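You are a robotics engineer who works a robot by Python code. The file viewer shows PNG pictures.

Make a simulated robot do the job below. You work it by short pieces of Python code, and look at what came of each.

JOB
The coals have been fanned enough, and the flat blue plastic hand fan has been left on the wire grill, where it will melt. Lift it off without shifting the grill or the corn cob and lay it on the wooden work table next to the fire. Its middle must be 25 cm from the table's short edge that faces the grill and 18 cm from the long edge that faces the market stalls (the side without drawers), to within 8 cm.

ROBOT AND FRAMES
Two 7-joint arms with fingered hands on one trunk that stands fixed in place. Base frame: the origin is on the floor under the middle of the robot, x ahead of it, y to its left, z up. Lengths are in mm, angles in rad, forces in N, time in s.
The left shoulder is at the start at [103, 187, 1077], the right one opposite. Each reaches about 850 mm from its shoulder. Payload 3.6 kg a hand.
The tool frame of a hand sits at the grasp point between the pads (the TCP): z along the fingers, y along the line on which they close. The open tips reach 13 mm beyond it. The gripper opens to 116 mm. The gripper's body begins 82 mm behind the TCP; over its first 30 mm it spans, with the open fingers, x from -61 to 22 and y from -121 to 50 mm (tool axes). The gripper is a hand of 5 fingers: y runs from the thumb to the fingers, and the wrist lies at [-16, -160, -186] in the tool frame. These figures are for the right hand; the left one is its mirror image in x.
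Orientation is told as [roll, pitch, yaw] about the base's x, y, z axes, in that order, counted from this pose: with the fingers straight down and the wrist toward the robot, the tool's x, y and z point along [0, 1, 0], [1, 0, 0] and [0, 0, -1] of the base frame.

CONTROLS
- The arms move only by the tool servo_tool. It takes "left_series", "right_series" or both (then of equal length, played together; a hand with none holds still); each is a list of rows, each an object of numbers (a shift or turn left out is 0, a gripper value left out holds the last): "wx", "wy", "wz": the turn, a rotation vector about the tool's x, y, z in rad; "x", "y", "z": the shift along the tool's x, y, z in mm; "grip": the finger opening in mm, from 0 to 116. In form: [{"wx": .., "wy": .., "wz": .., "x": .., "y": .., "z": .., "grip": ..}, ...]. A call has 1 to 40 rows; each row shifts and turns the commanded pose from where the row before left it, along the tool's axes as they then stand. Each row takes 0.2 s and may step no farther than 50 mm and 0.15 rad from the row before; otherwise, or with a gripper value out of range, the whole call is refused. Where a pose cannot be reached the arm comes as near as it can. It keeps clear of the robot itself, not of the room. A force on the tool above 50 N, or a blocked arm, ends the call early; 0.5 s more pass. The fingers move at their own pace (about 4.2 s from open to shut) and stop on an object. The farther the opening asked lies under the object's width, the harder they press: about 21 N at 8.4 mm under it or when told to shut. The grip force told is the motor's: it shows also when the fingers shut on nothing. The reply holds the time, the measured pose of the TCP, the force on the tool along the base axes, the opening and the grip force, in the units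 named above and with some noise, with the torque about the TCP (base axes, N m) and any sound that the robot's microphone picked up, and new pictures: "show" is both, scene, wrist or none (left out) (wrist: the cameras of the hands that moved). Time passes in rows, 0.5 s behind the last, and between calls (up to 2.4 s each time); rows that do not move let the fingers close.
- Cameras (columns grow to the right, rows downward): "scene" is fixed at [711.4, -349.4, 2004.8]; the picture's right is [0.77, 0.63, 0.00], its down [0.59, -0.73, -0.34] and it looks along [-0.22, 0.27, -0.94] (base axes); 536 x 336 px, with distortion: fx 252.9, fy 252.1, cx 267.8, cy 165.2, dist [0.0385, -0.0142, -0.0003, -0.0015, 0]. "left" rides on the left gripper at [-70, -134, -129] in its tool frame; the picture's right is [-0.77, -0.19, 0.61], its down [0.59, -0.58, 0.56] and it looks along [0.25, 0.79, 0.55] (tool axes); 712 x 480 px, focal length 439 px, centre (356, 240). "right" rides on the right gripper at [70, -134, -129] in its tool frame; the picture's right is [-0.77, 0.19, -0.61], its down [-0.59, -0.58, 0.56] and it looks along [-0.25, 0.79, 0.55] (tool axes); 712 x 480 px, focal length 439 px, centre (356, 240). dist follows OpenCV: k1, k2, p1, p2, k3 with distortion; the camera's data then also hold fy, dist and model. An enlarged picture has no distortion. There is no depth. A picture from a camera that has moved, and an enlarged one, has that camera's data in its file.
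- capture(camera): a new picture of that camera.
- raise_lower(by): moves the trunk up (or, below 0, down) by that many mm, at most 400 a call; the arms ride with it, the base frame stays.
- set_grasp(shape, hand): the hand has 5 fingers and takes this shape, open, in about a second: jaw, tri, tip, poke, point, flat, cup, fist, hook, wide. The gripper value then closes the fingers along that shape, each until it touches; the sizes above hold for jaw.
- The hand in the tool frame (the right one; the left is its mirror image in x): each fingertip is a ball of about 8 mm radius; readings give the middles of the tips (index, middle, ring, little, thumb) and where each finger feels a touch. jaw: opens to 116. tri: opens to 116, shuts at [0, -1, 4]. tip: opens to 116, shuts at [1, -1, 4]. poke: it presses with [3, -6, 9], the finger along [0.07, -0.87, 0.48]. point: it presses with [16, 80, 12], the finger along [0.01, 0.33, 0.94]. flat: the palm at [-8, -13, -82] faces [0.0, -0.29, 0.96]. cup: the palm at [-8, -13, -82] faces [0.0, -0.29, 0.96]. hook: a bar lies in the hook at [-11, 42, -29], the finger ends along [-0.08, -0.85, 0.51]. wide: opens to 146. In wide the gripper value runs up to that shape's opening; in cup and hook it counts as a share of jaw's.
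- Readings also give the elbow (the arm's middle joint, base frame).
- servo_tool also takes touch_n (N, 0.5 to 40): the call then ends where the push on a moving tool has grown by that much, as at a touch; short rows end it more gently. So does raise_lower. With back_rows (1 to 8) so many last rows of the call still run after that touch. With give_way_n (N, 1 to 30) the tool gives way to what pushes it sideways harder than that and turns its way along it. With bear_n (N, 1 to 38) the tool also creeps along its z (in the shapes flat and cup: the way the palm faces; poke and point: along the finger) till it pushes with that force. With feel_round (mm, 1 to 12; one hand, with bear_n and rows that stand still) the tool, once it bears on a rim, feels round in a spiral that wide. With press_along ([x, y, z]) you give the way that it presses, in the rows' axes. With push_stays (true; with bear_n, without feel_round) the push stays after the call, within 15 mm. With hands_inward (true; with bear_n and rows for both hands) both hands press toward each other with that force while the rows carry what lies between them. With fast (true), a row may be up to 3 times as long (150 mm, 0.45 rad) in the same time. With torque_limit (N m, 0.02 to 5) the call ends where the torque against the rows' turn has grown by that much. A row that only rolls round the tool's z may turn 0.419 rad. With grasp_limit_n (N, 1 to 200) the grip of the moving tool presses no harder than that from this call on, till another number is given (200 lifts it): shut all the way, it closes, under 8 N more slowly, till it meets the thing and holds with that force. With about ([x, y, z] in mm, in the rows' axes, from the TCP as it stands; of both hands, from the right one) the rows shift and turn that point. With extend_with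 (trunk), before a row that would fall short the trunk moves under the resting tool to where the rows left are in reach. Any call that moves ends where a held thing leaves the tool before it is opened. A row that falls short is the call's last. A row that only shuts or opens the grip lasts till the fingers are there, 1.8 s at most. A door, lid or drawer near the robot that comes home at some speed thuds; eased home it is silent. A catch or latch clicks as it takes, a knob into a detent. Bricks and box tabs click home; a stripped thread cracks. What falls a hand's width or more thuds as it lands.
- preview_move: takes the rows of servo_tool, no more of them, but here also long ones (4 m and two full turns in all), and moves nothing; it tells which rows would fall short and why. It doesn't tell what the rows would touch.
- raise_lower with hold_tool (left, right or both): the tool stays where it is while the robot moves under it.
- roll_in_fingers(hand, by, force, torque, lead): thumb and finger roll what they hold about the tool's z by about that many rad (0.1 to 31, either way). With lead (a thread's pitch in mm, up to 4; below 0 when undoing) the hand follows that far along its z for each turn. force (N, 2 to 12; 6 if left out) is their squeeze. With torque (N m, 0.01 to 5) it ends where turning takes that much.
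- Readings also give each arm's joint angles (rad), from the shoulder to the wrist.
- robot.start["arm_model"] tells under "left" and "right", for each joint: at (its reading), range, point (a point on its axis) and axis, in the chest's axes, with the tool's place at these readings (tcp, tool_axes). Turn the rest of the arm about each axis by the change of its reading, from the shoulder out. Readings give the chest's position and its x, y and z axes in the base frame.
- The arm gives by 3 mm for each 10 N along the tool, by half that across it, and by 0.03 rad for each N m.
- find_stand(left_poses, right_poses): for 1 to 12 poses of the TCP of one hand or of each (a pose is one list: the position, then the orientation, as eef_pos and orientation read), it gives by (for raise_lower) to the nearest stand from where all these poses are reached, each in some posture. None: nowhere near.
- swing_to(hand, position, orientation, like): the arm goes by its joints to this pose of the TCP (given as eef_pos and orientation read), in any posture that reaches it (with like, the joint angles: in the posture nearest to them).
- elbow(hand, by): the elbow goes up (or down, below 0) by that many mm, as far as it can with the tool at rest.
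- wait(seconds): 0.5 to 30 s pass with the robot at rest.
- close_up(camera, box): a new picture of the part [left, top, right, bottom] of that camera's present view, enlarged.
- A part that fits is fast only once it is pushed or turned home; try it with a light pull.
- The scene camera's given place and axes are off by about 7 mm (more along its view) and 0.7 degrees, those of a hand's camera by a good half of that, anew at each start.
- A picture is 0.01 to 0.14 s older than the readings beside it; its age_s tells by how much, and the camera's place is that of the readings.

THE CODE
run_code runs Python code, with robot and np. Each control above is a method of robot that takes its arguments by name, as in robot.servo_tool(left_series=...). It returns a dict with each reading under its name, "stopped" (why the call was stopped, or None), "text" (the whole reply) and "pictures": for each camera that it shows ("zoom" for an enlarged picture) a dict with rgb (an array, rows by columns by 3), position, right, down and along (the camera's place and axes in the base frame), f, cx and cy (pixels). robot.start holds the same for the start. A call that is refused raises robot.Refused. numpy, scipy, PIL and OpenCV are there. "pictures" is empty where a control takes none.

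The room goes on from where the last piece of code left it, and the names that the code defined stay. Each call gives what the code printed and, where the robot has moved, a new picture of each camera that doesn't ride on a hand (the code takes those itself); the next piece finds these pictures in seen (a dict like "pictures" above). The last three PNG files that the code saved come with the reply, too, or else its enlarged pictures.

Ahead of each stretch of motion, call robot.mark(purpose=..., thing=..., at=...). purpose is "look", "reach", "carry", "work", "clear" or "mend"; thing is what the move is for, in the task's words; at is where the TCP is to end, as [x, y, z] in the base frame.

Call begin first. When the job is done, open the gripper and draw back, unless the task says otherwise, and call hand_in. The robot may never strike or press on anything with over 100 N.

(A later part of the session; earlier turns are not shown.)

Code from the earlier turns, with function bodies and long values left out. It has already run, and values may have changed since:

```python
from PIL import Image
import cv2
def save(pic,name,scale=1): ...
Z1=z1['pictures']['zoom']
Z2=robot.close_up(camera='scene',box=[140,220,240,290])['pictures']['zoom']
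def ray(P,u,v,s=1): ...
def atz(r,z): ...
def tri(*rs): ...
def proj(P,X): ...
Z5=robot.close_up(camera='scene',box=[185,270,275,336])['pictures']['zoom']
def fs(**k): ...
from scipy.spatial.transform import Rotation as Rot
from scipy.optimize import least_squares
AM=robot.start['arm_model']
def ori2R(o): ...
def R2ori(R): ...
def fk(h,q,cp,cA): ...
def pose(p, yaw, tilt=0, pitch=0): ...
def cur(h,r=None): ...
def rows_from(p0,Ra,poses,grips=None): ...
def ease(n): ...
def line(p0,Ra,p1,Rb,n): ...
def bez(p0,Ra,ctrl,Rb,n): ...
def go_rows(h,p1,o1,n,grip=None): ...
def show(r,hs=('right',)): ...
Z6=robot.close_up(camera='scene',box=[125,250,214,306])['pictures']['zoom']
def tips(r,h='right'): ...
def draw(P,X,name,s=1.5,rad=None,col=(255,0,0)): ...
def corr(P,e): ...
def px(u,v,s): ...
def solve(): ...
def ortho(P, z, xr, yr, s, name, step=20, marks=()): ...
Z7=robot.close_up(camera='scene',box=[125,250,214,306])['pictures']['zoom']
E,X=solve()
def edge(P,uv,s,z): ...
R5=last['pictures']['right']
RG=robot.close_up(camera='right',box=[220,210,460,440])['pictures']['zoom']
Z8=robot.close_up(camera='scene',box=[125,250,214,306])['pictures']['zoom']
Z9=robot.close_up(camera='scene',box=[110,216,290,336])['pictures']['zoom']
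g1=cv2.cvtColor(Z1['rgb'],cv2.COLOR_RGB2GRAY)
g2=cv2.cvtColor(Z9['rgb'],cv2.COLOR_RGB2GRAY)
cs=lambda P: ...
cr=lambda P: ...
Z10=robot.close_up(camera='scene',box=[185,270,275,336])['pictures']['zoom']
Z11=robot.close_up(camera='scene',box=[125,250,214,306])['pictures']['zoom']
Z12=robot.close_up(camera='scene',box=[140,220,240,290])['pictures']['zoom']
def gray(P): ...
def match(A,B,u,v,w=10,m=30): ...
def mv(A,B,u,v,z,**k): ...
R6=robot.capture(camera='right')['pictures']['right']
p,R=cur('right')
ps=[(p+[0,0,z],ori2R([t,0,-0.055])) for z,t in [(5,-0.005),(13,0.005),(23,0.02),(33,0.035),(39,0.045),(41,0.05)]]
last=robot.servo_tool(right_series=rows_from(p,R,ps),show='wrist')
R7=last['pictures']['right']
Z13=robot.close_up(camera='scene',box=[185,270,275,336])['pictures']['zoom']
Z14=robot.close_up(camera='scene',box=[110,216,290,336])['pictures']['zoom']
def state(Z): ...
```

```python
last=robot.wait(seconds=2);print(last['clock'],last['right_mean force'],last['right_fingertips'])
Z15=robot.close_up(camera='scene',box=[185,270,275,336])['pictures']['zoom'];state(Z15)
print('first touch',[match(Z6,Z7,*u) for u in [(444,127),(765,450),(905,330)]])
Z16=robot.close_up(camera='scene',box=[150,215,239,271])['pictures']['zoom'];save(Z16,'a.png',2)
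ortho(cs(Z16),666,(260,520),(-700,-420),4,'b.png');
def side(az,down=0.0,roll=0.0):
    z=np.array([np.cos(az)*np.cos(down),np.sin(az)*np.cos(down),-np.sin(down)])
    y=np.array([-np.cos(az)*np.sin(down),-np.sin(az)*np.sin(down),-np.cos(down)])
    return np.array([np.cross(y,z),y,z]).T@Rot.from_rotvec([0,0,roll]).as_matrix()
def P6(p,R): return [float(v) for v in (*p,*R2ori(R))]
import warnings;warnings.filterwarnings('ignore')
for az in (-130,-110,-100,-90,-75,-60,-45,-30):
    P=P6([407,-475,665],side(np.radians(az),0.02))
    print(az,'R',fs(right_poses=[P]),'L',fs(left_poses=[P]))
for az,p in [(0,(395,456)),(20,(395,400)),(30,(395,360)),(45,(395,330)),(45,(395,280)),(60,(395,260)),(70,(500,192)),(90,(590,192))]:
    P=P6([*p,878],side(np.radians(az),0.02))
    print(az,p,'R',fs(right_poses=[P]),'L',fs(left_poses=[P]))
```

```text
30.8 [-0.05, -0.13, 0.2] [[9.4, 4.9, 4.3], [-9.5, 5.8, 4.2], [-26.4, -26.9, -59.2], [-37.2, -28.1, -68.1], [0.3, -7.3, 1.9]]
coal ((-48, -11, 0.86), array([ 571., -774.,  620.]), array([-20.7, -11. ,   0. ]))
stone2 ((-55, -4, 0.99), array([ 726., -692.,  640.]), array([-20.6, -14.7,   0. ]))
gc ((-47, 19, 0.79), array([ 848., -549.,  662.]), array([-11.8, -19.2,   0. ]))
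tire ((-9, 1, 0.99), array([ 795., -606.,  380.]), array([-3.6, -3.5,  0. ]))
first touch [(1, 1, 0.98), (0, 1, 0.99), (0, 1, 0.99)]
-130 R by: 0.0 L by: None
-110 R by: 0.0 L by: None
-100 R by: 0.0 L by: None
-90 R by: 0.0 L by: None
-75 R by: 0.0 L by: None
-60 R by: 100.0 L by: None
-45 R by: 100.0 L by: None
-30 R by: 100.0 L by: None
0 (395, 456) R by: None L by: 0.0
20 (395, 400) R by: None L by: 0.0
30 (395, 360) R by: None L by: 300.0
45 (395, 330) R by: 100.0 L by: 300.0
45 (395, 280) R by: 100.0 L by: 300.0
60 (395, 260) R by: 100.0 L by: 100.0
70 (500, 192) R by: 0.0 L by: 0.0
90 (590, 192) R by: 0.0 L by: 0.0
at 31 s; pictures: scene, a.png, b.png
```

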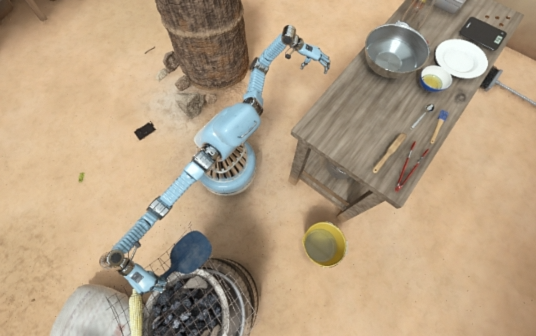

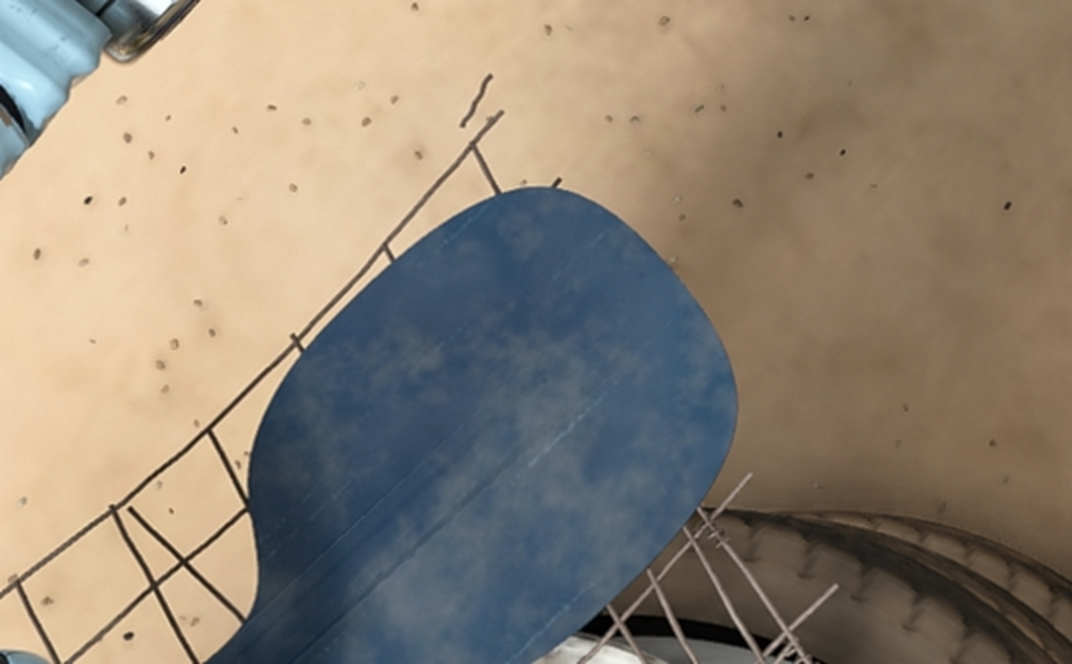

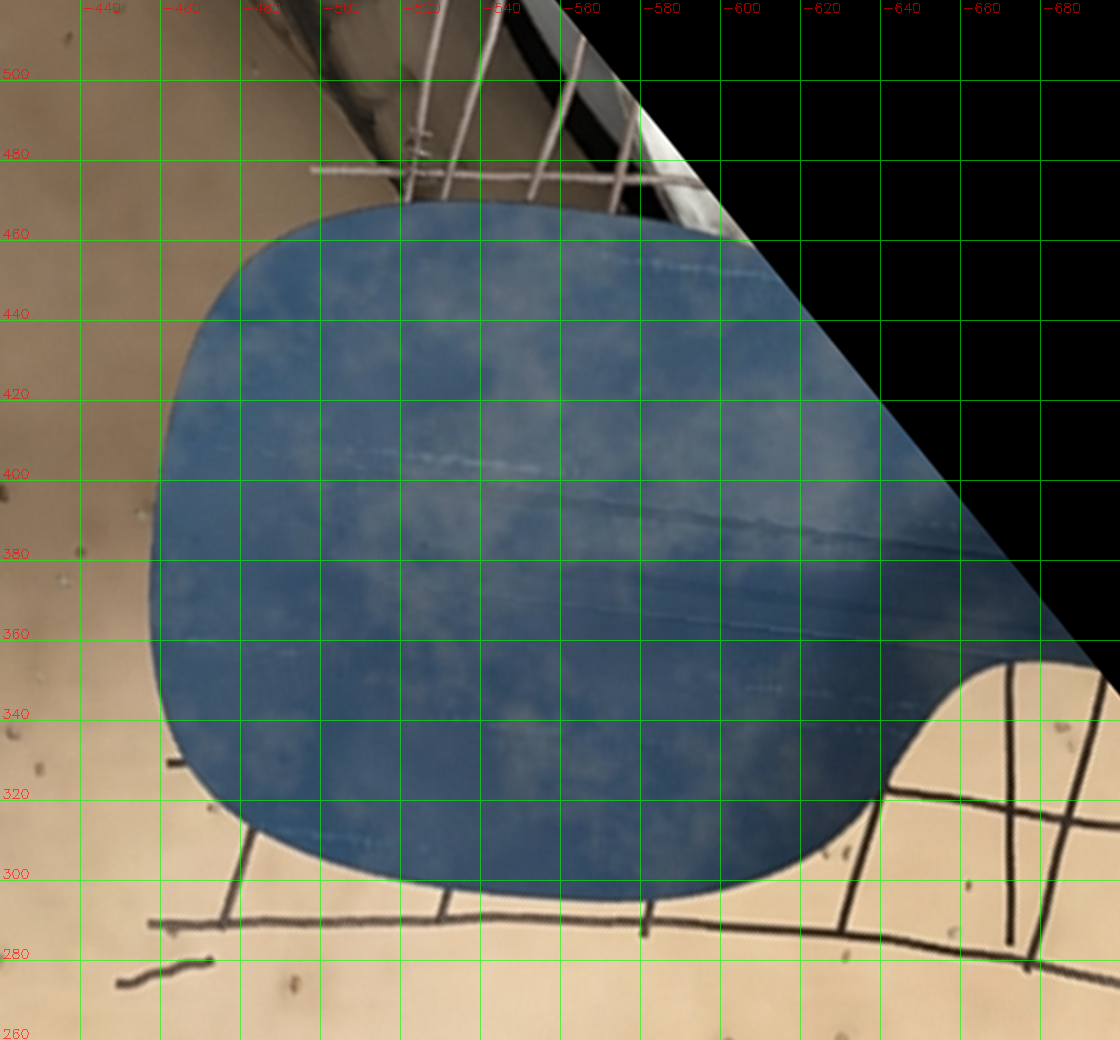

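```python
rng=np.array(AM['right']['range'])
def chest(dz): # dz from start height, -220..0
    s=-dz/220;a=0.2026+s*(0.52-0.2026)
    return [60+89*s,0,1068+dz],[[np.cos(a),0,-np.sin(a)],[0,1,0],[np.sin(a),0,np.cos(a)]]
def ik(p,R,q0,ch,w=0.5):
    def res(q):
        a,B,_=fk('right',q,*ch)
        return np.r_[a-p,200*Rot.from_matrix(B.T@R).as_rotvec(),w*(q-q0)]
    r=least_squares(res,np.clip(q0,rng[:,0]+.03,rng[:,1]-.03),bounds=(rng[:,0]+.02,rng[:,1]-.02))
    return r.x,np.linalg.norm(r.fun[:6])
def track(poses,q,ch,every=4):
    for i,(p,R) in enumerate(poses):
        q,e=ik(p,R,q,ch)
        if i%every==every-1 or e>2 or i==len(poses)-1:
            P=fk('right',q,*ch)[2];print(i,p.round(),q.round(2),round(e,1),'elb',P[3].round(),'wr',P[5].round())
    return q
for dz in (0,):
    ch=chest(dz)
    q=np.array([0.265,1.473,1.065,0.764,1.297,-1.669,-0.714])
    p0=np.array([372,-722,933.+dz]);Ra=ori2R([0.05,0,-0.057])
    q,e=ik(p0,Ra,q,ch);print(q,e)
    Rg=side(np.radians(-97),0.0)
    q=track(bez(p0,Ra,[[440,-430,900+dz],[412,-405,665]],Rg,24),q,ch)
    q=track(line(np.array([412,-405,665.]),Rg,[403,-475,665],Rg,3),q,ch)
    q=track(line(np.array([403,-475,665.]),Rg,[410,-450,780],Rg,3),q,ch)
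    from math import comb
    Pc=np.array([[410,-450,780],[560,-400,930],[680,-100,960],[570,193,930]])
    poses=[(sum(comb(3,k)*s**k*(1-s)**(3-k)*Pc[k] for k in range(4)),side(np.radians(-97+(80+97)*s))) for s in np.linspace(0,1,21)[1:]]
    q=track(poses,q,ch,2)
    Rp=side(np.radians(80))
    q=track(line(Pc[-1],Rp,[570,193,878],Rp,2),q,ch)
```

```text
[ 0.15   1.28   1.139  0.922  1.267 -1.599 -0.809] 0.0010227860762970684
3 [ 382. -680.  927.] [ 0.11  1.21  1.08  1.19  1.25 -1.65 -0.72] 0.0 elb [  97. -493.  976.] wr [ 240. -694. 1128.]
7 [ 401. -589.  902.] [ 0.08  1.19  0.84  1.61  1.21 -1.73 -0.59] 0.0 elb [  94. -490.  965.] wr [ 312. -583. 1132.]
11 [ 416. -497.  850.] [ 0.2   1.28  0.34  1.89  1.12 -1.79 -0.48] 0.0 elb [ 128. -491.  981.] wr [ 392. -443. 1089.]
15 [ 420. -436.  773.] [ 0.51  1.17 -0.28  1.96  0.84 -1.94 -0.53] 0.0 elb [ 195. -464.  950.] wr [ 443. -319.  989.]
19 [ 416. -410.  699.] [ 0.64  1.   -0.69  1.83  0.6  -1.99 -0.64] 0.0 elb [ 230. -426.  911.] wr [ 454. -245.  877.]
23 [ 412. -405.  665.] [ 0.66  0.93 -0.84  1.73  0.51 -1.98 -0.7 ] 0.0 elb [ 239. -408.  893.] wr [ 451. -222.  825.]
2 [ 403. -475.  665.] [ 0.58  1.07 -0.79  1.72  0.54 -1.82 -0.77] 0.0 elb [ 212. -441.  919.] wr [ 442. -292.  825.]
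2 [ 410. -450.  780.] [ 0.85  1.28 -0.91  1.96  0.86 -1.99 -0.65] 0.0 elb [ 242. -460. 1002.] wr [ 449. -267.  940.]
1 [ 454. -428.  821.] [ 0.95  1.32 -0.92  2.09  0.81 -1.95 -0.87] 0.0 elb [ 250. -460. 1023.] wr [ 435. -242.  982.]
3 [ 495. -392.  856.] [ 1.03  1.34 -0.92  2.19  0.79 -1.89 -1.08] 0.0 elb [ 257. -458. 1040.] wr [ 420. -220. 1016.]
5 [ 532. -344.  884.] [ 1.1   1.34 -0.91  2.25  0.79 -1.78 -1.3 ] 0.0 elb [ 264. -455. 1053.] wr [ 409. -204. 1044.]
7 [ 563. -286.  906.] [ 1.17  1.33 -0.9   2.28  0.81 -1.65 -1.52] 0.0 elb [ 274. -449. 1060.] wr [ 403. -190. 1066.]
9 [ 588. -220.  922.] [ 1.22  1.29 -0.89  2.27  0.86 -1.51 -1.75] 0.0 elb [ 287. -440. 1063.] wr [ 406. -176. 1083.]
11 [ 604. -146.  933.] [ 1.28  1.22 -0.89  2.22  0.93 -1.36 -1.99] 0.0 elb [ 306. -424. 1060.] wr [ 418. -159. 1094.]
13 [612. -66. 939.] [ 1.33  1.11 -0.91  2.13  1.03 -1.22 -2.27] 0.0 elb [ 331. -400. 1055.] wr [ 439. -136. 1099.]
15 [610.  18. 940.] [ 1.39  0.97 -0.94  1.99  1.17 -1.12 -2.58] 0.0 elb [ 359. -365. 1048.] wr [ 466. -101. 1101.]
17 [596. 105. 937.] [ 1.45  0.8  -0.97  1.81  1.33 -1.06 -2.93] 0.0 elb [ 386. -314. 1039.] wr [ 495.  -52. 1097.]
18 [585. 149. 934.] [ 1.78  0.81 -1.41  1.75  1.57 -0.72 -2.98] 8.2 elb [ 396. -287. 1124.] wr [ 498.  -18. 1093.]
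19 [570. 193. 930.] [ 1.86  0.71 -1.51  1.73  1.57 -0.63 -2.98] 24.7 elb [ 404. -253. 1137.] wr [ 487.   20. 1084.]
0 [570. 193. 904.] [ 1.88  0.69 -1.61  1.72  1.57 -0.53 -2.98] 23.1 elb [ 405. -247. 1139.] wr [ 489.   19. 1058.]
1 [570. 193. 878.] [ 1.9   0.67 -1.71  1.7   1.57 -0.43 -2.98] 21.5 elb [ 407. -238. 1139.] wr [ 491.   18. 1033.]
at 31 s; pictures: none, as the robot has not moved
```

```python
ch=chest(0)
for az,x in [(45,500),(50,520),(55,520),(55,560),(60,560),(65,560)]:
    q,e=ik(np.array([x,185,878.]),side(np.radians(az)),np.array([1.39,0.97,-0.94,1.99,1.17,-1.12,-2.58]),ch)
    P=fk('right',q,*ch)[2];print(az,x,q.round(2),round(e,1),P[3].round(),P[5].round(),fs(right_poses=[P6([x,185,878],side(np.radians(az))),P6([403,-475,665],side(np.radians(-108)))]))
robot.mark(purpose='mend',thing='blue hand fan',at=[372,-722,933])
last=robot.raise_lower(by=220);show(last,('right','left'))
```

```text
45 500 [ 1.42  0.45 -1.13  2.06  0.71 -1.39 -2.11] 0.0 [ 401. -217.  986.] [ 357.   65. 1038.] by: 0.0
50 520 [ 1.42  0.5  -1.12  1.99  0.79 -1.26 -2.26] 0.0 [ 400. -233.  992.] [ 388.   53. 1038.] by: 0.0
55 520 [ 1.41  0.54 -1.11  1.98  0.86 -1.19 -2.38] 0.0 [ 399. -245.  995.] [ 400.   42. 1038.] by: 0.0
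55 560 [ 1.44  0.54 -1.11  1.84  0.93 -1.11 -2.5 ] 0.0 [ 401. -243. 1002.] [ 440.   42. 1038.] by: 0.0
60 560 [ 1.44  0.57 -1.1   1.82  1.02 -1.05 -2.63] 0.0 [ 400. -251. 1005.] [ 453.   32. 1038.] by: 0.0
65 560 [ 1.43  0.59 -1.09  1.78  1.12 -1.01 -2.79] 0.0 [ 399. -257. 1006.] [ 467.   23. 1038.] by: 0.0
t 34.0 stopped None
  right_eef_pos [372.2, -722.2, 931.9]
  right_orientation [0.045, 0.002, -0.055]
  right_contact_force [0.4, 0.9, -0.1]
  right_wrist_torque [0.04, 0.01, -0.02]
  right_width 0.4
  right_finger_force 2.9
  right_shape tri
  right_fingertips [[9.4, 4.9, 4.3], [-9.5, 5.8, 4.2], [-26.4, -26.9, -59.2], [-37.2, -28.1, -68.1], [0.3, -7.3, 1.9]]
  right_joint angles [0.18, 1.264, 1.162, 0.932, 1.218, -1.621, -0.819]
  right_elbow [108.3, -496.0, 993.6]
  left_eef_pos [271.1, 601.1, 1081.2]
  left_orientation [0.003, -0.004, 0.501]
  left_contact_force [0.0, -1.6, 1.0]
  left_wrist_torque [-0.02, -0.03, 0.01]
  left_width 116.0
  left_finger_force 0.0
  left_shape jaw
  left_fingertips [[-9.0, 66.4, 4.8], [10.0, 65.5, 5.1], [28.6, 66.1, 0.1], [44.2, 65.9, -19.1], [0.8, -67.0, 4.1]]
  left_joint angles [-0.602, 1.192, 1.707, 1.885, 1.41, -1.686, 0.208]
  left_elbow [-42.9, 484.0, 1034.1]
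  trunk travel left (down, up) [-261.0, 501.0]
  chest position [60.3, 0.7, 1068.6]
  chest axes [[0.9797, 0.0001, -0.2004], [0.0, 1.0, 0.0002], [0.2004, -0.0001, 0.9797]]
at 34 s; pictures: scene
```

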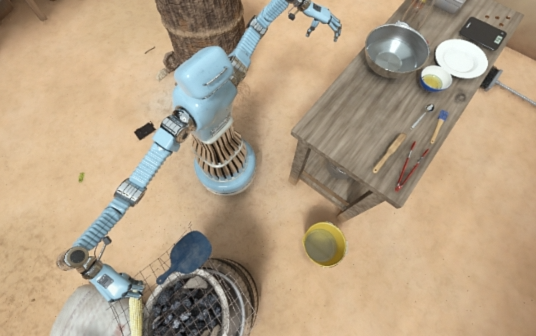

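```python
p,R=cur('right');Rg=side(np.radians(-100))
poses=bez(p,R,[[450,-420,900],[413,-420,664]],Rg,26)
rr=rows_from(p,R,poses,[40]*len(poses))
pv=robot.preview_move(right_series=rr+[{'z':28},{'z':28},{'y':-40},{'y':-40}]);print(pv['text'])
if 'every row is in reach' in pv['text']:
    robot.mark(purpose='reach',thing='blue hand fan',at=[403,-476,664])
    last=robot.servo_tool(right_series=rr,show='wrist');show(last)
    st8=last;R8=last['pictures']['right'];print(tips(last))
    draw(cr(R8),tips(last)[[0,1,4]],'a.png',rad=8)
    RH=robot.close_up(camera='right',box=[120,220,440,470])['pictures']['zoom'];save(RH,'b.png',1.5)
    Z17=robot.close_up(camera='scene',box=[150,215,239,271])['pictures']['zoom'];draw(cs(Z17),tips(last)[[0,1,4]],'c.png',2,rad=8)
```

```text
every row is in reach
right fingertips at the last pose, as now bent (base frame): [[394.0, -477.0, 741.0], [412.0, -480.0, 739.0], [439.0, -421.0, 773.0], [451.0, -415.0, 774.0], [403.0, -476.0, 752.0]]
t 39.7 stopped None
  right_eef_pos [414.0, -418.4, 663.1]
  right_orientation [-0.93, 1.567, 0.461]
  right_contact_force [-0.5, 0.1, -0.4]
  right_wrist_torque [0.0, -0.01, -0.01]
  right_width 40.8
  right_finger_force 0.0
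  right_shape tri
  right_fingertips [[8.6, 27.6, 4.3], [-9.9, 27.2, 4.5], [-25.8, -27.3, -51.8], [-36.4, -28.7, -59.7], [0.0, -29.1, 4.9]]
  right_joint angles [0.775, 1.012, -1.0, 1.691, 0.668, -1.885, -0.579]
  right_elbow [259.9, -419.5, 922.8]
  right joints allow a turn about the tool's z of [2.618, -0.873]
  trunk travel left (down, up) [-261.0, 501.0]
  chest position [60.6, 1.0, 1068.7]
  chest axes [[0.9797, 0.0, -0.2006], [0.0, 1.0, -0.0001], [0.2006, 0.0001, 0.9797]]
[[ 404.864 -421.046  635.464]
 [ 423.028 -424.552  635.92 ]
 [ 448.554 -372.095  690.596]
 [ 460.391 -366.22   692.046]
 [ 413.025 -423.27   692.189]]
at 40 s; pictures: scene, a.png, b.png, c.png
```

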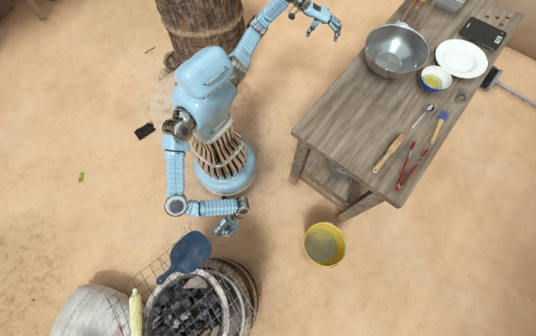

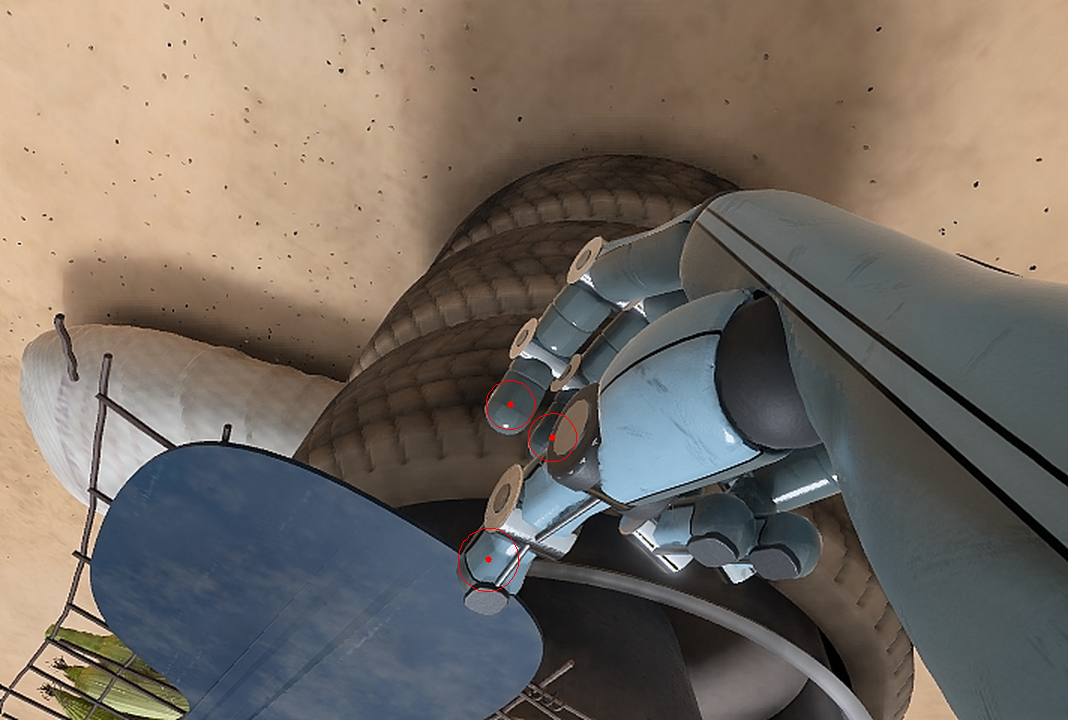

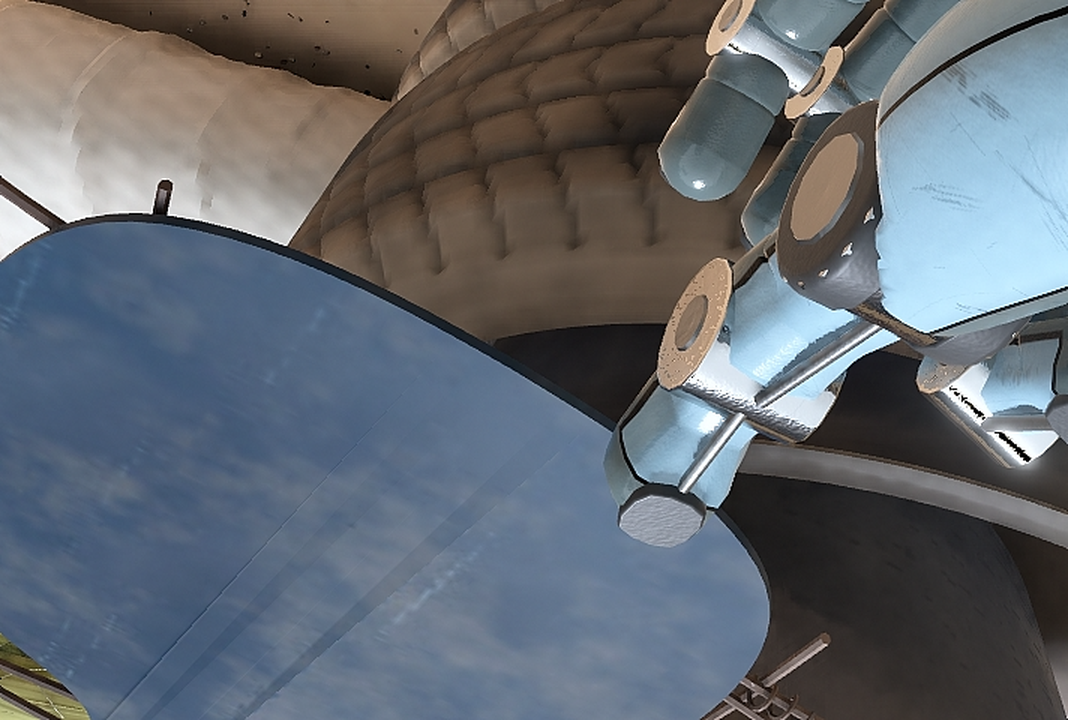

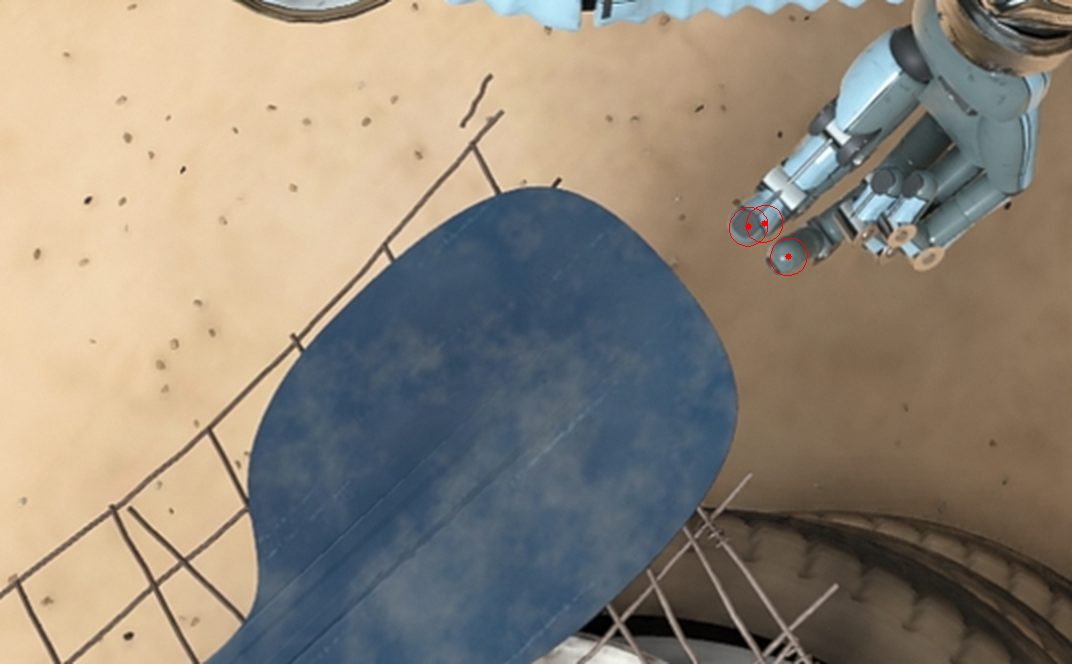

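```python
print('stub1',tri(ray(cs(Z17),559,179,2),ray(cr(RH),165,186,1.5)))
print('stub0',tri(ray(cs(Z17),502,112,2),ray(cr(R8),107,357,1.5)))
print('stub4',tri(ray(cs(Z17),750,475,2),ray(cr(RH),826,639,1.5)))
for z in (660,663,666,669):
    a=edge(cr(RH),[(160,221),(250,243),(340,281),(420,320),(500,362),(580,411),(612,432)],1.5,z)
    b=edge(cs(Z17),[(556,188),(590,199),(620,218),(650,246),(675,274),(700,308),(720,342),(735,385)],2,z)
    xs=[340,360,380,400,415]
    print(z,np.interp(xs,a[:,0],a[:,1]).round(1),np.interp(xs,b[:,0],b[:,1]).round(1))
ra=ortho(cr(R8),665,(270,500),(-620,-420),4,'a.png');rb=ortho(cs(Z17),665,(270,500),(-620,-420),4,'b.png')
Image.fromarray(cv2.addWeighted(ra,.5,rb,.5,0)).save('c.png')
```

```text
stub1 (array([ 328.77 , -462.549,  661.688]), [0.7, 0.7])
stub0 (array([ 288.625, -457.924,  661.663]), [0.5, 0.5])
stub4 (array([ 477.538, -498.632,  661.739]), [0.3, 0.3])
660 [-470.1 -466.8 -466.7 -468.3 -470.8] [-461.9 -457.8 -458.2 -460.6 -463.6]
663 [-466.3 -462.8 -462.7 -464.4 -466.9] [-462.  -457.6 -457.9 -460.2 -463.1]
666 [-462.4 -458.8 -458.7 -460.4 -462.9] [-462.1 -457.5 -457.6 -459.8 -462.7]
669 [-458.6 -454.8 -454.7 -456.4 -458.7] [-462.2 -457.4 -457.3 -459.5 -462.3]
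at 40 s; pictures: a.png, b.png, c.png
```

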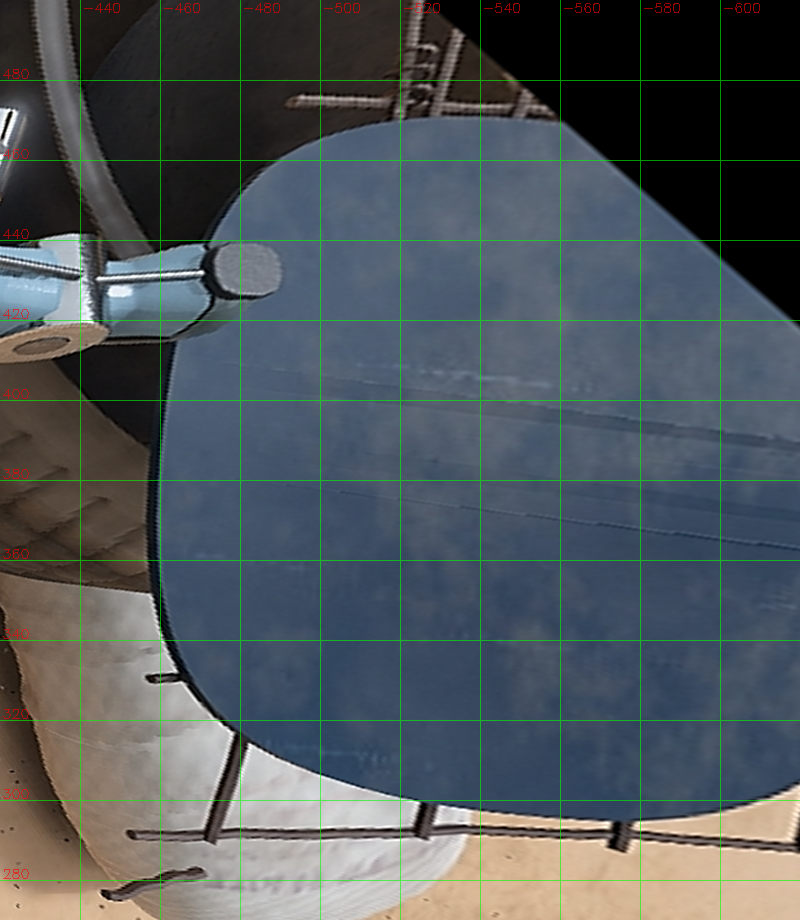

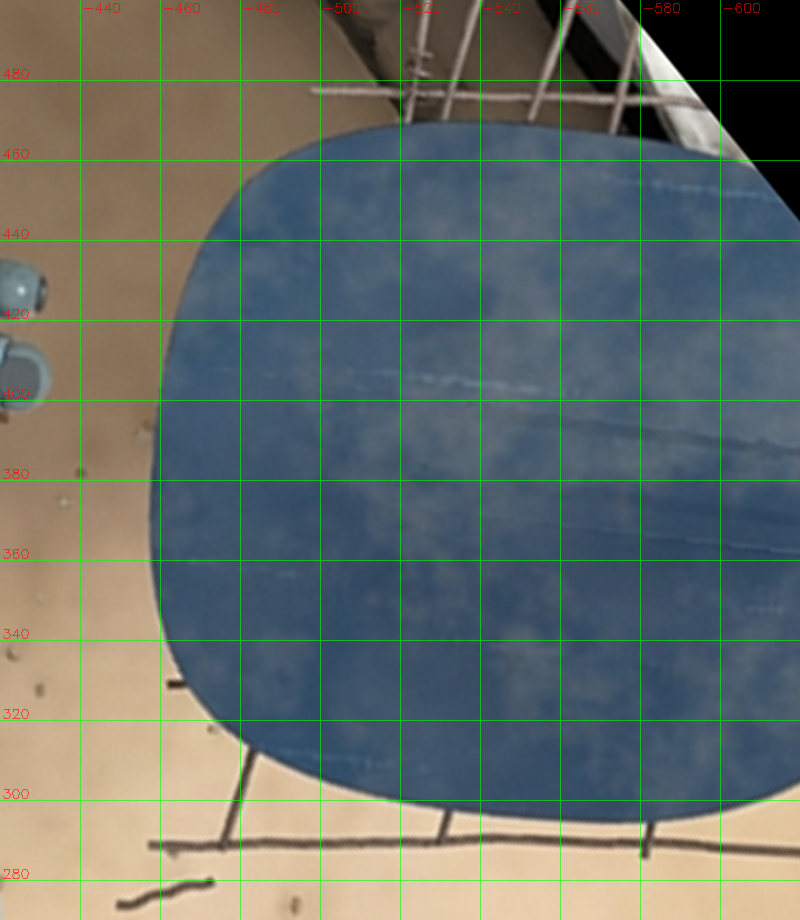

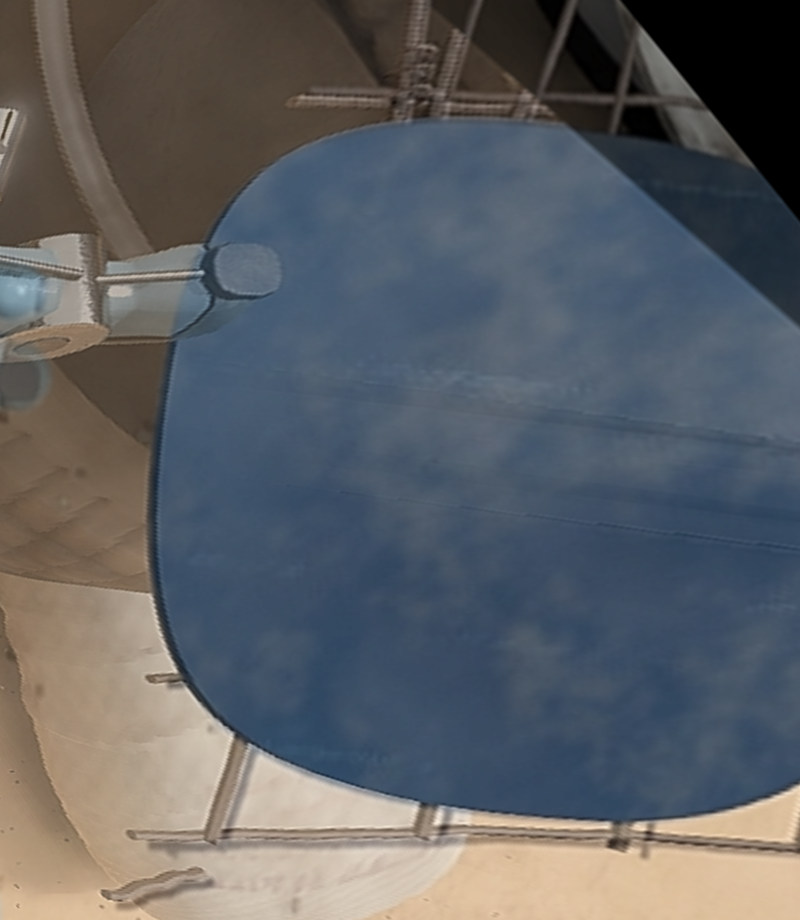

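```python
p,R=cur('right');G=np.array([403.8,-477.5,667.0])
poses=bez(p,R,[[409,-448,667],G],Rg,8)
ra=rows_from(p,R,poses,[24]*8)
lift=line(G,Rg,G+[0,0,55],side(np.radians(-100),-0.08),10)
rl=[{'grip':0},{}]+rows_from(G,Rg,lift)
pv=robot.preview_move(right_series=ra+rl);print(pv['text'])
if 'every row is in reach' in pv['text']:
    last=robot.servo_tool(right_series=ra);show(last);print(tips(last))
    p,R=cur('right')
    if last['stopped'] is None and np.linalg.norm(p-G)<3.5 and 'right_touch' not in last:
        robot.mark(purpose='carry',thing='blue hand fan',at=[404,-478,722])
        last=robot.servo_tool(right_series=rl,show='wrist');show(last)
        st9=last;R9=last['pictures']['right'];save(R9,'a.png',1.5)
        Z18=robot.close_up(camera='scene',box=[185,270,275,336])['pictures']['zoom'];state(Z18)
        Z19=robot.close_up(camera='scene',box=[110,216,290,336])['pictures']['zoom'];save(Z19,'b.png',2)
```

```text
every row is in reach
right fingertips at the last pose, as now bent (base frame): [[393.0, -483.0, 697.0], [412.0, -487.0, 698.0], [437.0, -430.0, 747.0], [449.0, -423.0, 749.0], [403.0, -481.0, 754.0]]
t 41.5 stopped None
  right_eef_pos [402.8, -477.4, 669.0]
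  right_orientation [0.366, 1.563, 1.766]
  right_contact_force [0.2, -0.9, -1.2]
  right_wrist_torque [0.0, 0.0, -0.06]
  right_width 23.6
  right_finger_force 0.0
  right_shape tri
  right_fingertips [[10.2, 19.5, 5.3], [-10.3, 18.8, 5.1], [-25.0, -25.7, -51.5], [-37.2, -29.5, -59.7], [0.1, -20.7, 3.8]]
  right_joint angles [0.712, 1.147, -0.969, 1.695, 0.689, -1.765, -0.66]
  right_elbow [230.6, -449.1, 946.9]
  right joints allow a turn about the tool's z of [2.618, -0.873]
  trunk travel left (down, up) [-261.0, 501.0]
  chest position [60.6, 1.0, 1068.7]
  chest axes [[0.9797, 0.0, -0.2006], [0.0, 1.0, -0.0001], [0.2006, 0.0001, 0.9797]]
[[ 391.818 -480.74   649.49 ]
 [ 412.055 -484.032  650.135]
 [ 436.229 -431.096  695.004]
 [ 449.651 -425.118  698.83 ]
 [ 402.087 -481.286  689.672]]
t 45.5 stopped None
  right_eef_pos [403.5, -478.6, 724.0]
  right_orientation [3.096, 1.489, -1.787]
  right_contact_force [0.2, -0.1, -0.7]
  right_wrist_torque [0.08, 0.02, 0.02]
  right_width 0.0
  right_finger_force 21.5
  right_shape tri
  right_fingertips [[9.1, 4.6, 3.6], [-10.1, 5.9, 4.2], [-26.5, -25.4, -65.1], [-37.7, -26.1, -72.5], [-0.8, -8.2, 3.6]]
  right_touch [[8.5, 0.3, 4.6], [-8.2, 0.5, 8.6], None, None, [-1.6, -1.7, 2.7]]
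  right_joint angles [0.766, 1.194, -0.96, 1.789, 0.702, -1.922, -0.656]
  right_elbow [239.6, -453.2, 969.8]
  right joints allow a turn about the tool's z of [2.793, -1.047]
  trunk travel left (down, up) [-261.0, 501.0]
  chest position [60.7, 1.0, 1068.7]
  chest axes [[0.9797, 0.0, -0.2007], [-0.0001, 1.0, -0.0001], [0.2007, 0.0001, 0.9797]]
coal ((-48, -11, 0.86), array([ 571., -774.,  620.]), array([-20.7, -11. ,   0. ]))
stone2 ((-55, -4, 0.99), array([ 726., -692.,  640.]), array([-20.6, -14.7,   0. ]))
gc ((-47, 19, 0.79), array([ 848., -549.,  662.]), array([-11.8, -19.2,   0. ]))
tire ((-9, 1, 0.99), array([ 795., -606.,  380.]), array([-3.6, -3.5,  0. ]))
at 45 s; pictures: scene, a.png, b.png
```

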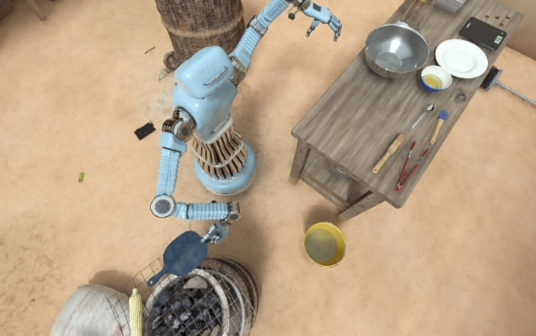

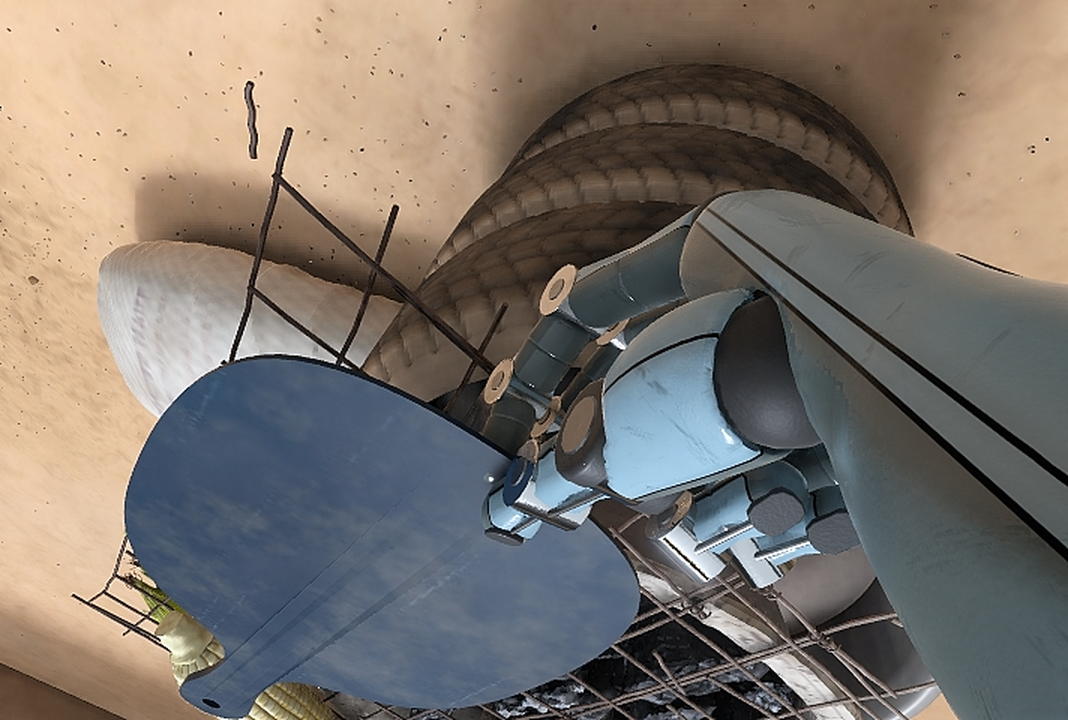

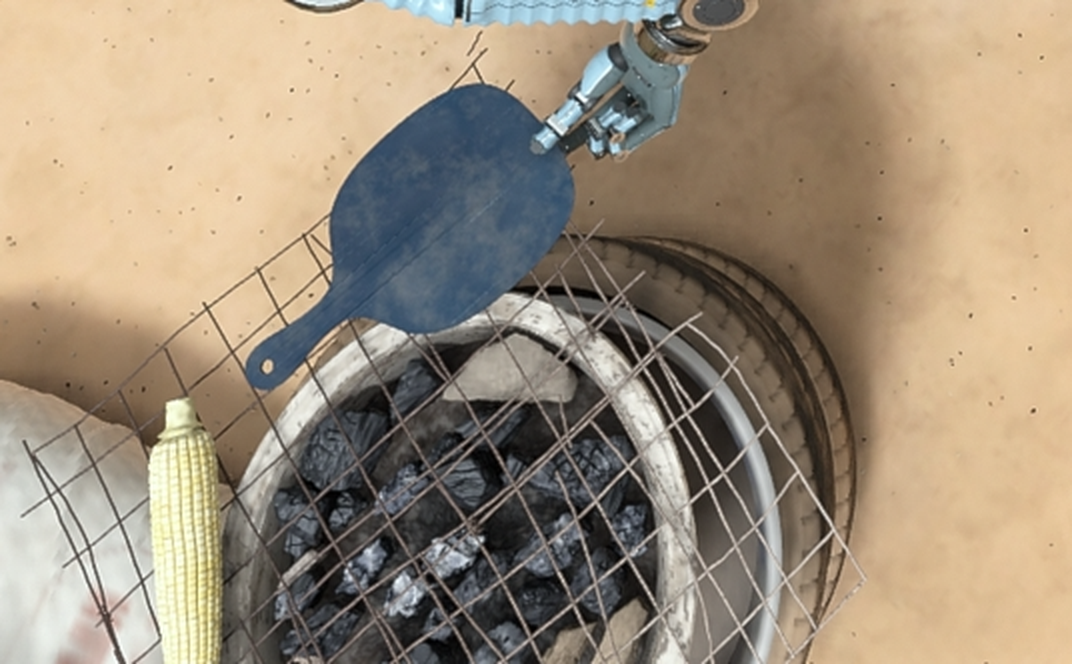

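```python
p,R=cur('right')
h,e=tri(ray(cs(Z19),266,366,2),ray(cr(R9),211,703,1.5));hole_t=R.T@(h-p);print('hole',h,e,hole_t)
Pc=np.array([p,[430,-470,930],[640,-250,990],[620,20,960],[512,165,925]]);n=38
S=ease(n)
def sm(s,a,b):
    t=np.clip((s-a)/(b-a),0,1);return t
poses=[(sum(comb(4,k)*s**k*(1-s)**(4-k)*Pc[k] for k in range(5)),side(np.radians(-100+168*s**1.15),-0.08*(1-sm(s,0,0.15)))) for s in S]
track(poses,np.array(last['right_joint angles']),chest(0),4)
rr=rows_from(p,R,poses)
print(max(np.linalg.norm([r['x'],r['y'],r['z']]) for r in rr),max(np.linalg.norm([r['wx'],r['wy'],r['wz']]) for r in rr))
print(np.array([a+B@hole_t for a,B in poses[::3]]).round())
pv=robot.preview_move(right_series=rr+[{'y':50}]);print(pv['text'])
```

```text
hole [ 353.445 -747.656  736.198] [0.5, 0.5] [  3.65   10.192 273.73 ]
3 [ 408. -476.  749.] [ 0.78  1.25 -0.93  1.87  0.73 -1.93 -0.69] 0.0 elb [ 234. -459.  984.] wr [ 448. -284.  897.]
7 [ 428. -459.  807.] [ 0.84  1.36 -0.87  2.06  0.8  -1.94 -0.81] 0.0 elb [ 230. -469. 1020.] wr [ 431. -269.  964.]
11 [ 470. -408.  873.] [ 0.99  1.37 -0.83  2.21  0.85 -1.97 -1.02] 0.0 elb [ 246. -464. 1045.] wr [ 415. -229. 1033.]
15 [ 524. -316.  924.] [ 1.19  1.27 -0.83  2.28  0.87 -1.96 -1.29] 0.0 elb [ 288. -439. 1053.] wr [ 403. -174. 1084.]
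19 [ 568. -193.  951.] [ 1.33  1.11 -0.86  2.28  0.88 -1.83 -1.57] 0.0 elb [ 332. -399. 1055.] wr [ 396. -122. 1111.]
23 [583. -64. 956.] [ 1.4   0.96 -0.9   2.23  0.9  -1.61 -1.87] 0.0 elb [ 362. -360. 1050.] wr [ 397.  -81. 1116.]
27 [568.  47. 946.] [ 1.42  0.84 -0.94  2.15  0.97 -1.38 -2.2 ] 0.0 elb [ 380. -327. 1038.] wr [ 407.  -47. 1107.]
31 [538. 123. 934.] [ 1.43  0.74 -0.97  2.06  1.08 -1.21 -2.5 ] 0.0 elb [ 390. -301. 1028.] wr [ 419.  -21. 1094.]
35 [515. 160. 926.] [ 1.44  0.69 -0.99  2.01  1.17 -1.13 -2.71] 0.0 elb [ 395. -285. 1022.] wr [ 426.   -4. 1086.]
37 [512. 165. 925.] [ 1.44  0.68 -0.99  2.    1.19 -1.12 -2.74] 0.0 elb [ 396. -282. 1022.] wr [ 427.   -2. 1085.]
33.85525137003583 0.12119418968696727
[[ 353. -748.  737.]
 [ 371. -748.  756.]
 [ 419. -740.  789.]
 [ 500. -707.  830.]
 [ 606. -634.  877.]
 [ 718. -510.  914.]
 [ 808. -342.  937.]
 [ 853. -148.  946.]
 [ 845.   42.  944.]
 [ 794.  203.  936.]
 [ 722.  318.  927.]
 [ 656.  386.  919.]
 [ 621.  416.  915.]]
every row is in reach
right fingertips at the last pose, as now bent (base frame): [[522.0, 166.0, 873.0], [504.0, 173.0, 872.0], [463.0, 115.0, 903.0], [450.0, 113.0, 904.0], [512.0, 168.0, 886.0]]
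at 45 s; pictures: scene
```

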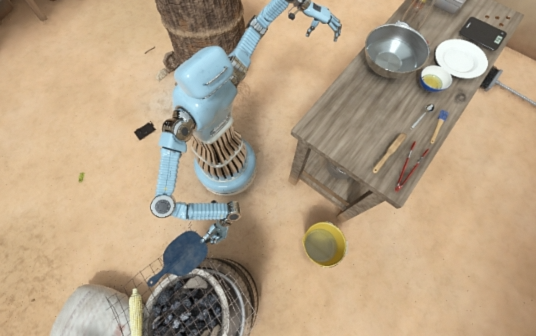

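```python
Pc[3,2]=975;Pc[4,2]=930;Pc[4,1]=175
poses=[(sum(comb(4,k)*s**k*(1-s)**(4-k)*Pc[k] for k in range(5)),side(np.radians(-100+168*s**1.15),-0.02-0.06*(1-sm(s,0,0.15)))) for s in S]
rr=rows_from(p,R,poses)
pv=robot.preview_move(right_series=rr+[{'y':50}]);print(pv['text'])
if 'every row is in reach' in pv['text']:
    robot.mark(purpose='carry',thing='blue hand fan',at=[512,185,878])
    last=robot.servo_tool(right_series=rr,show='wrist');show(last)
    st10=last;R10=last['pictures']['right'];save(R10,'a.png',1.5)
    Z20=robot.close_up(camera='scene',box=[280,70,420,170])['pictures']['zoom'];draw(cs(Z20),tips(last)[[4]],'b.png',2,rad=8)
    L2=robot.capture(camera='left')['pictures']['left'];save(L2,'c.png',1.5)
```

```text
every row is in reach
right fingertips at the last pose, as now bent (base frame): [[522.0, 176.0, 878.0], [505.0, 183.0, 877.0], [464.0, 124.0, 907.0], [450.0, 122.0, 908.0], [512.0, 178.0, 891.0]]
t 53.5 stopped None
  right_eef_pos [511.3, 174.7, 932.6]
  right_orientation [-3.078, 1.552, 1.25]
  right_contact_force [0.1, 0.3, -1.3]
  right_wrist_torque [-0.05, 0.05, -0.02]
  right_width 0.0
  right_finger_force 21.1
  right_shape tri
  right_fingertips [[9.5, 4.1, 3.8], [-9.7, 4.6, 3.7], [-26.5, -25.4, -65.1], [-37.7, -26.1, -72.5], [-1.3, -8.2, 2.7]]
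  right_touch [[8.6, -1.3, 4.2], [-6.8, 0.4, 8.2], None, None, [-0.4, -2.7, 3.2]]
  right_joint angles [1.546, 0.714, -1.108, 1.995, 1.21, -1.007, -2.665]
  right_elbow [400.5, -282.6, 1053.8]
  right joints allow a turn about the tool's z of [3.491, -2.618]
  trunk travel left (down, up) [-261.0, 501.0]
  chest position [60.7, 0.4, 1068.5]
  chest axes [[0.9795, -0.0001, -0.2012], [0.0, 1.0, -0.0004], [0.2012, 0.0004, 0.9795]]
at 53 s; pictures: scene, a.png, b.png, c.png
```

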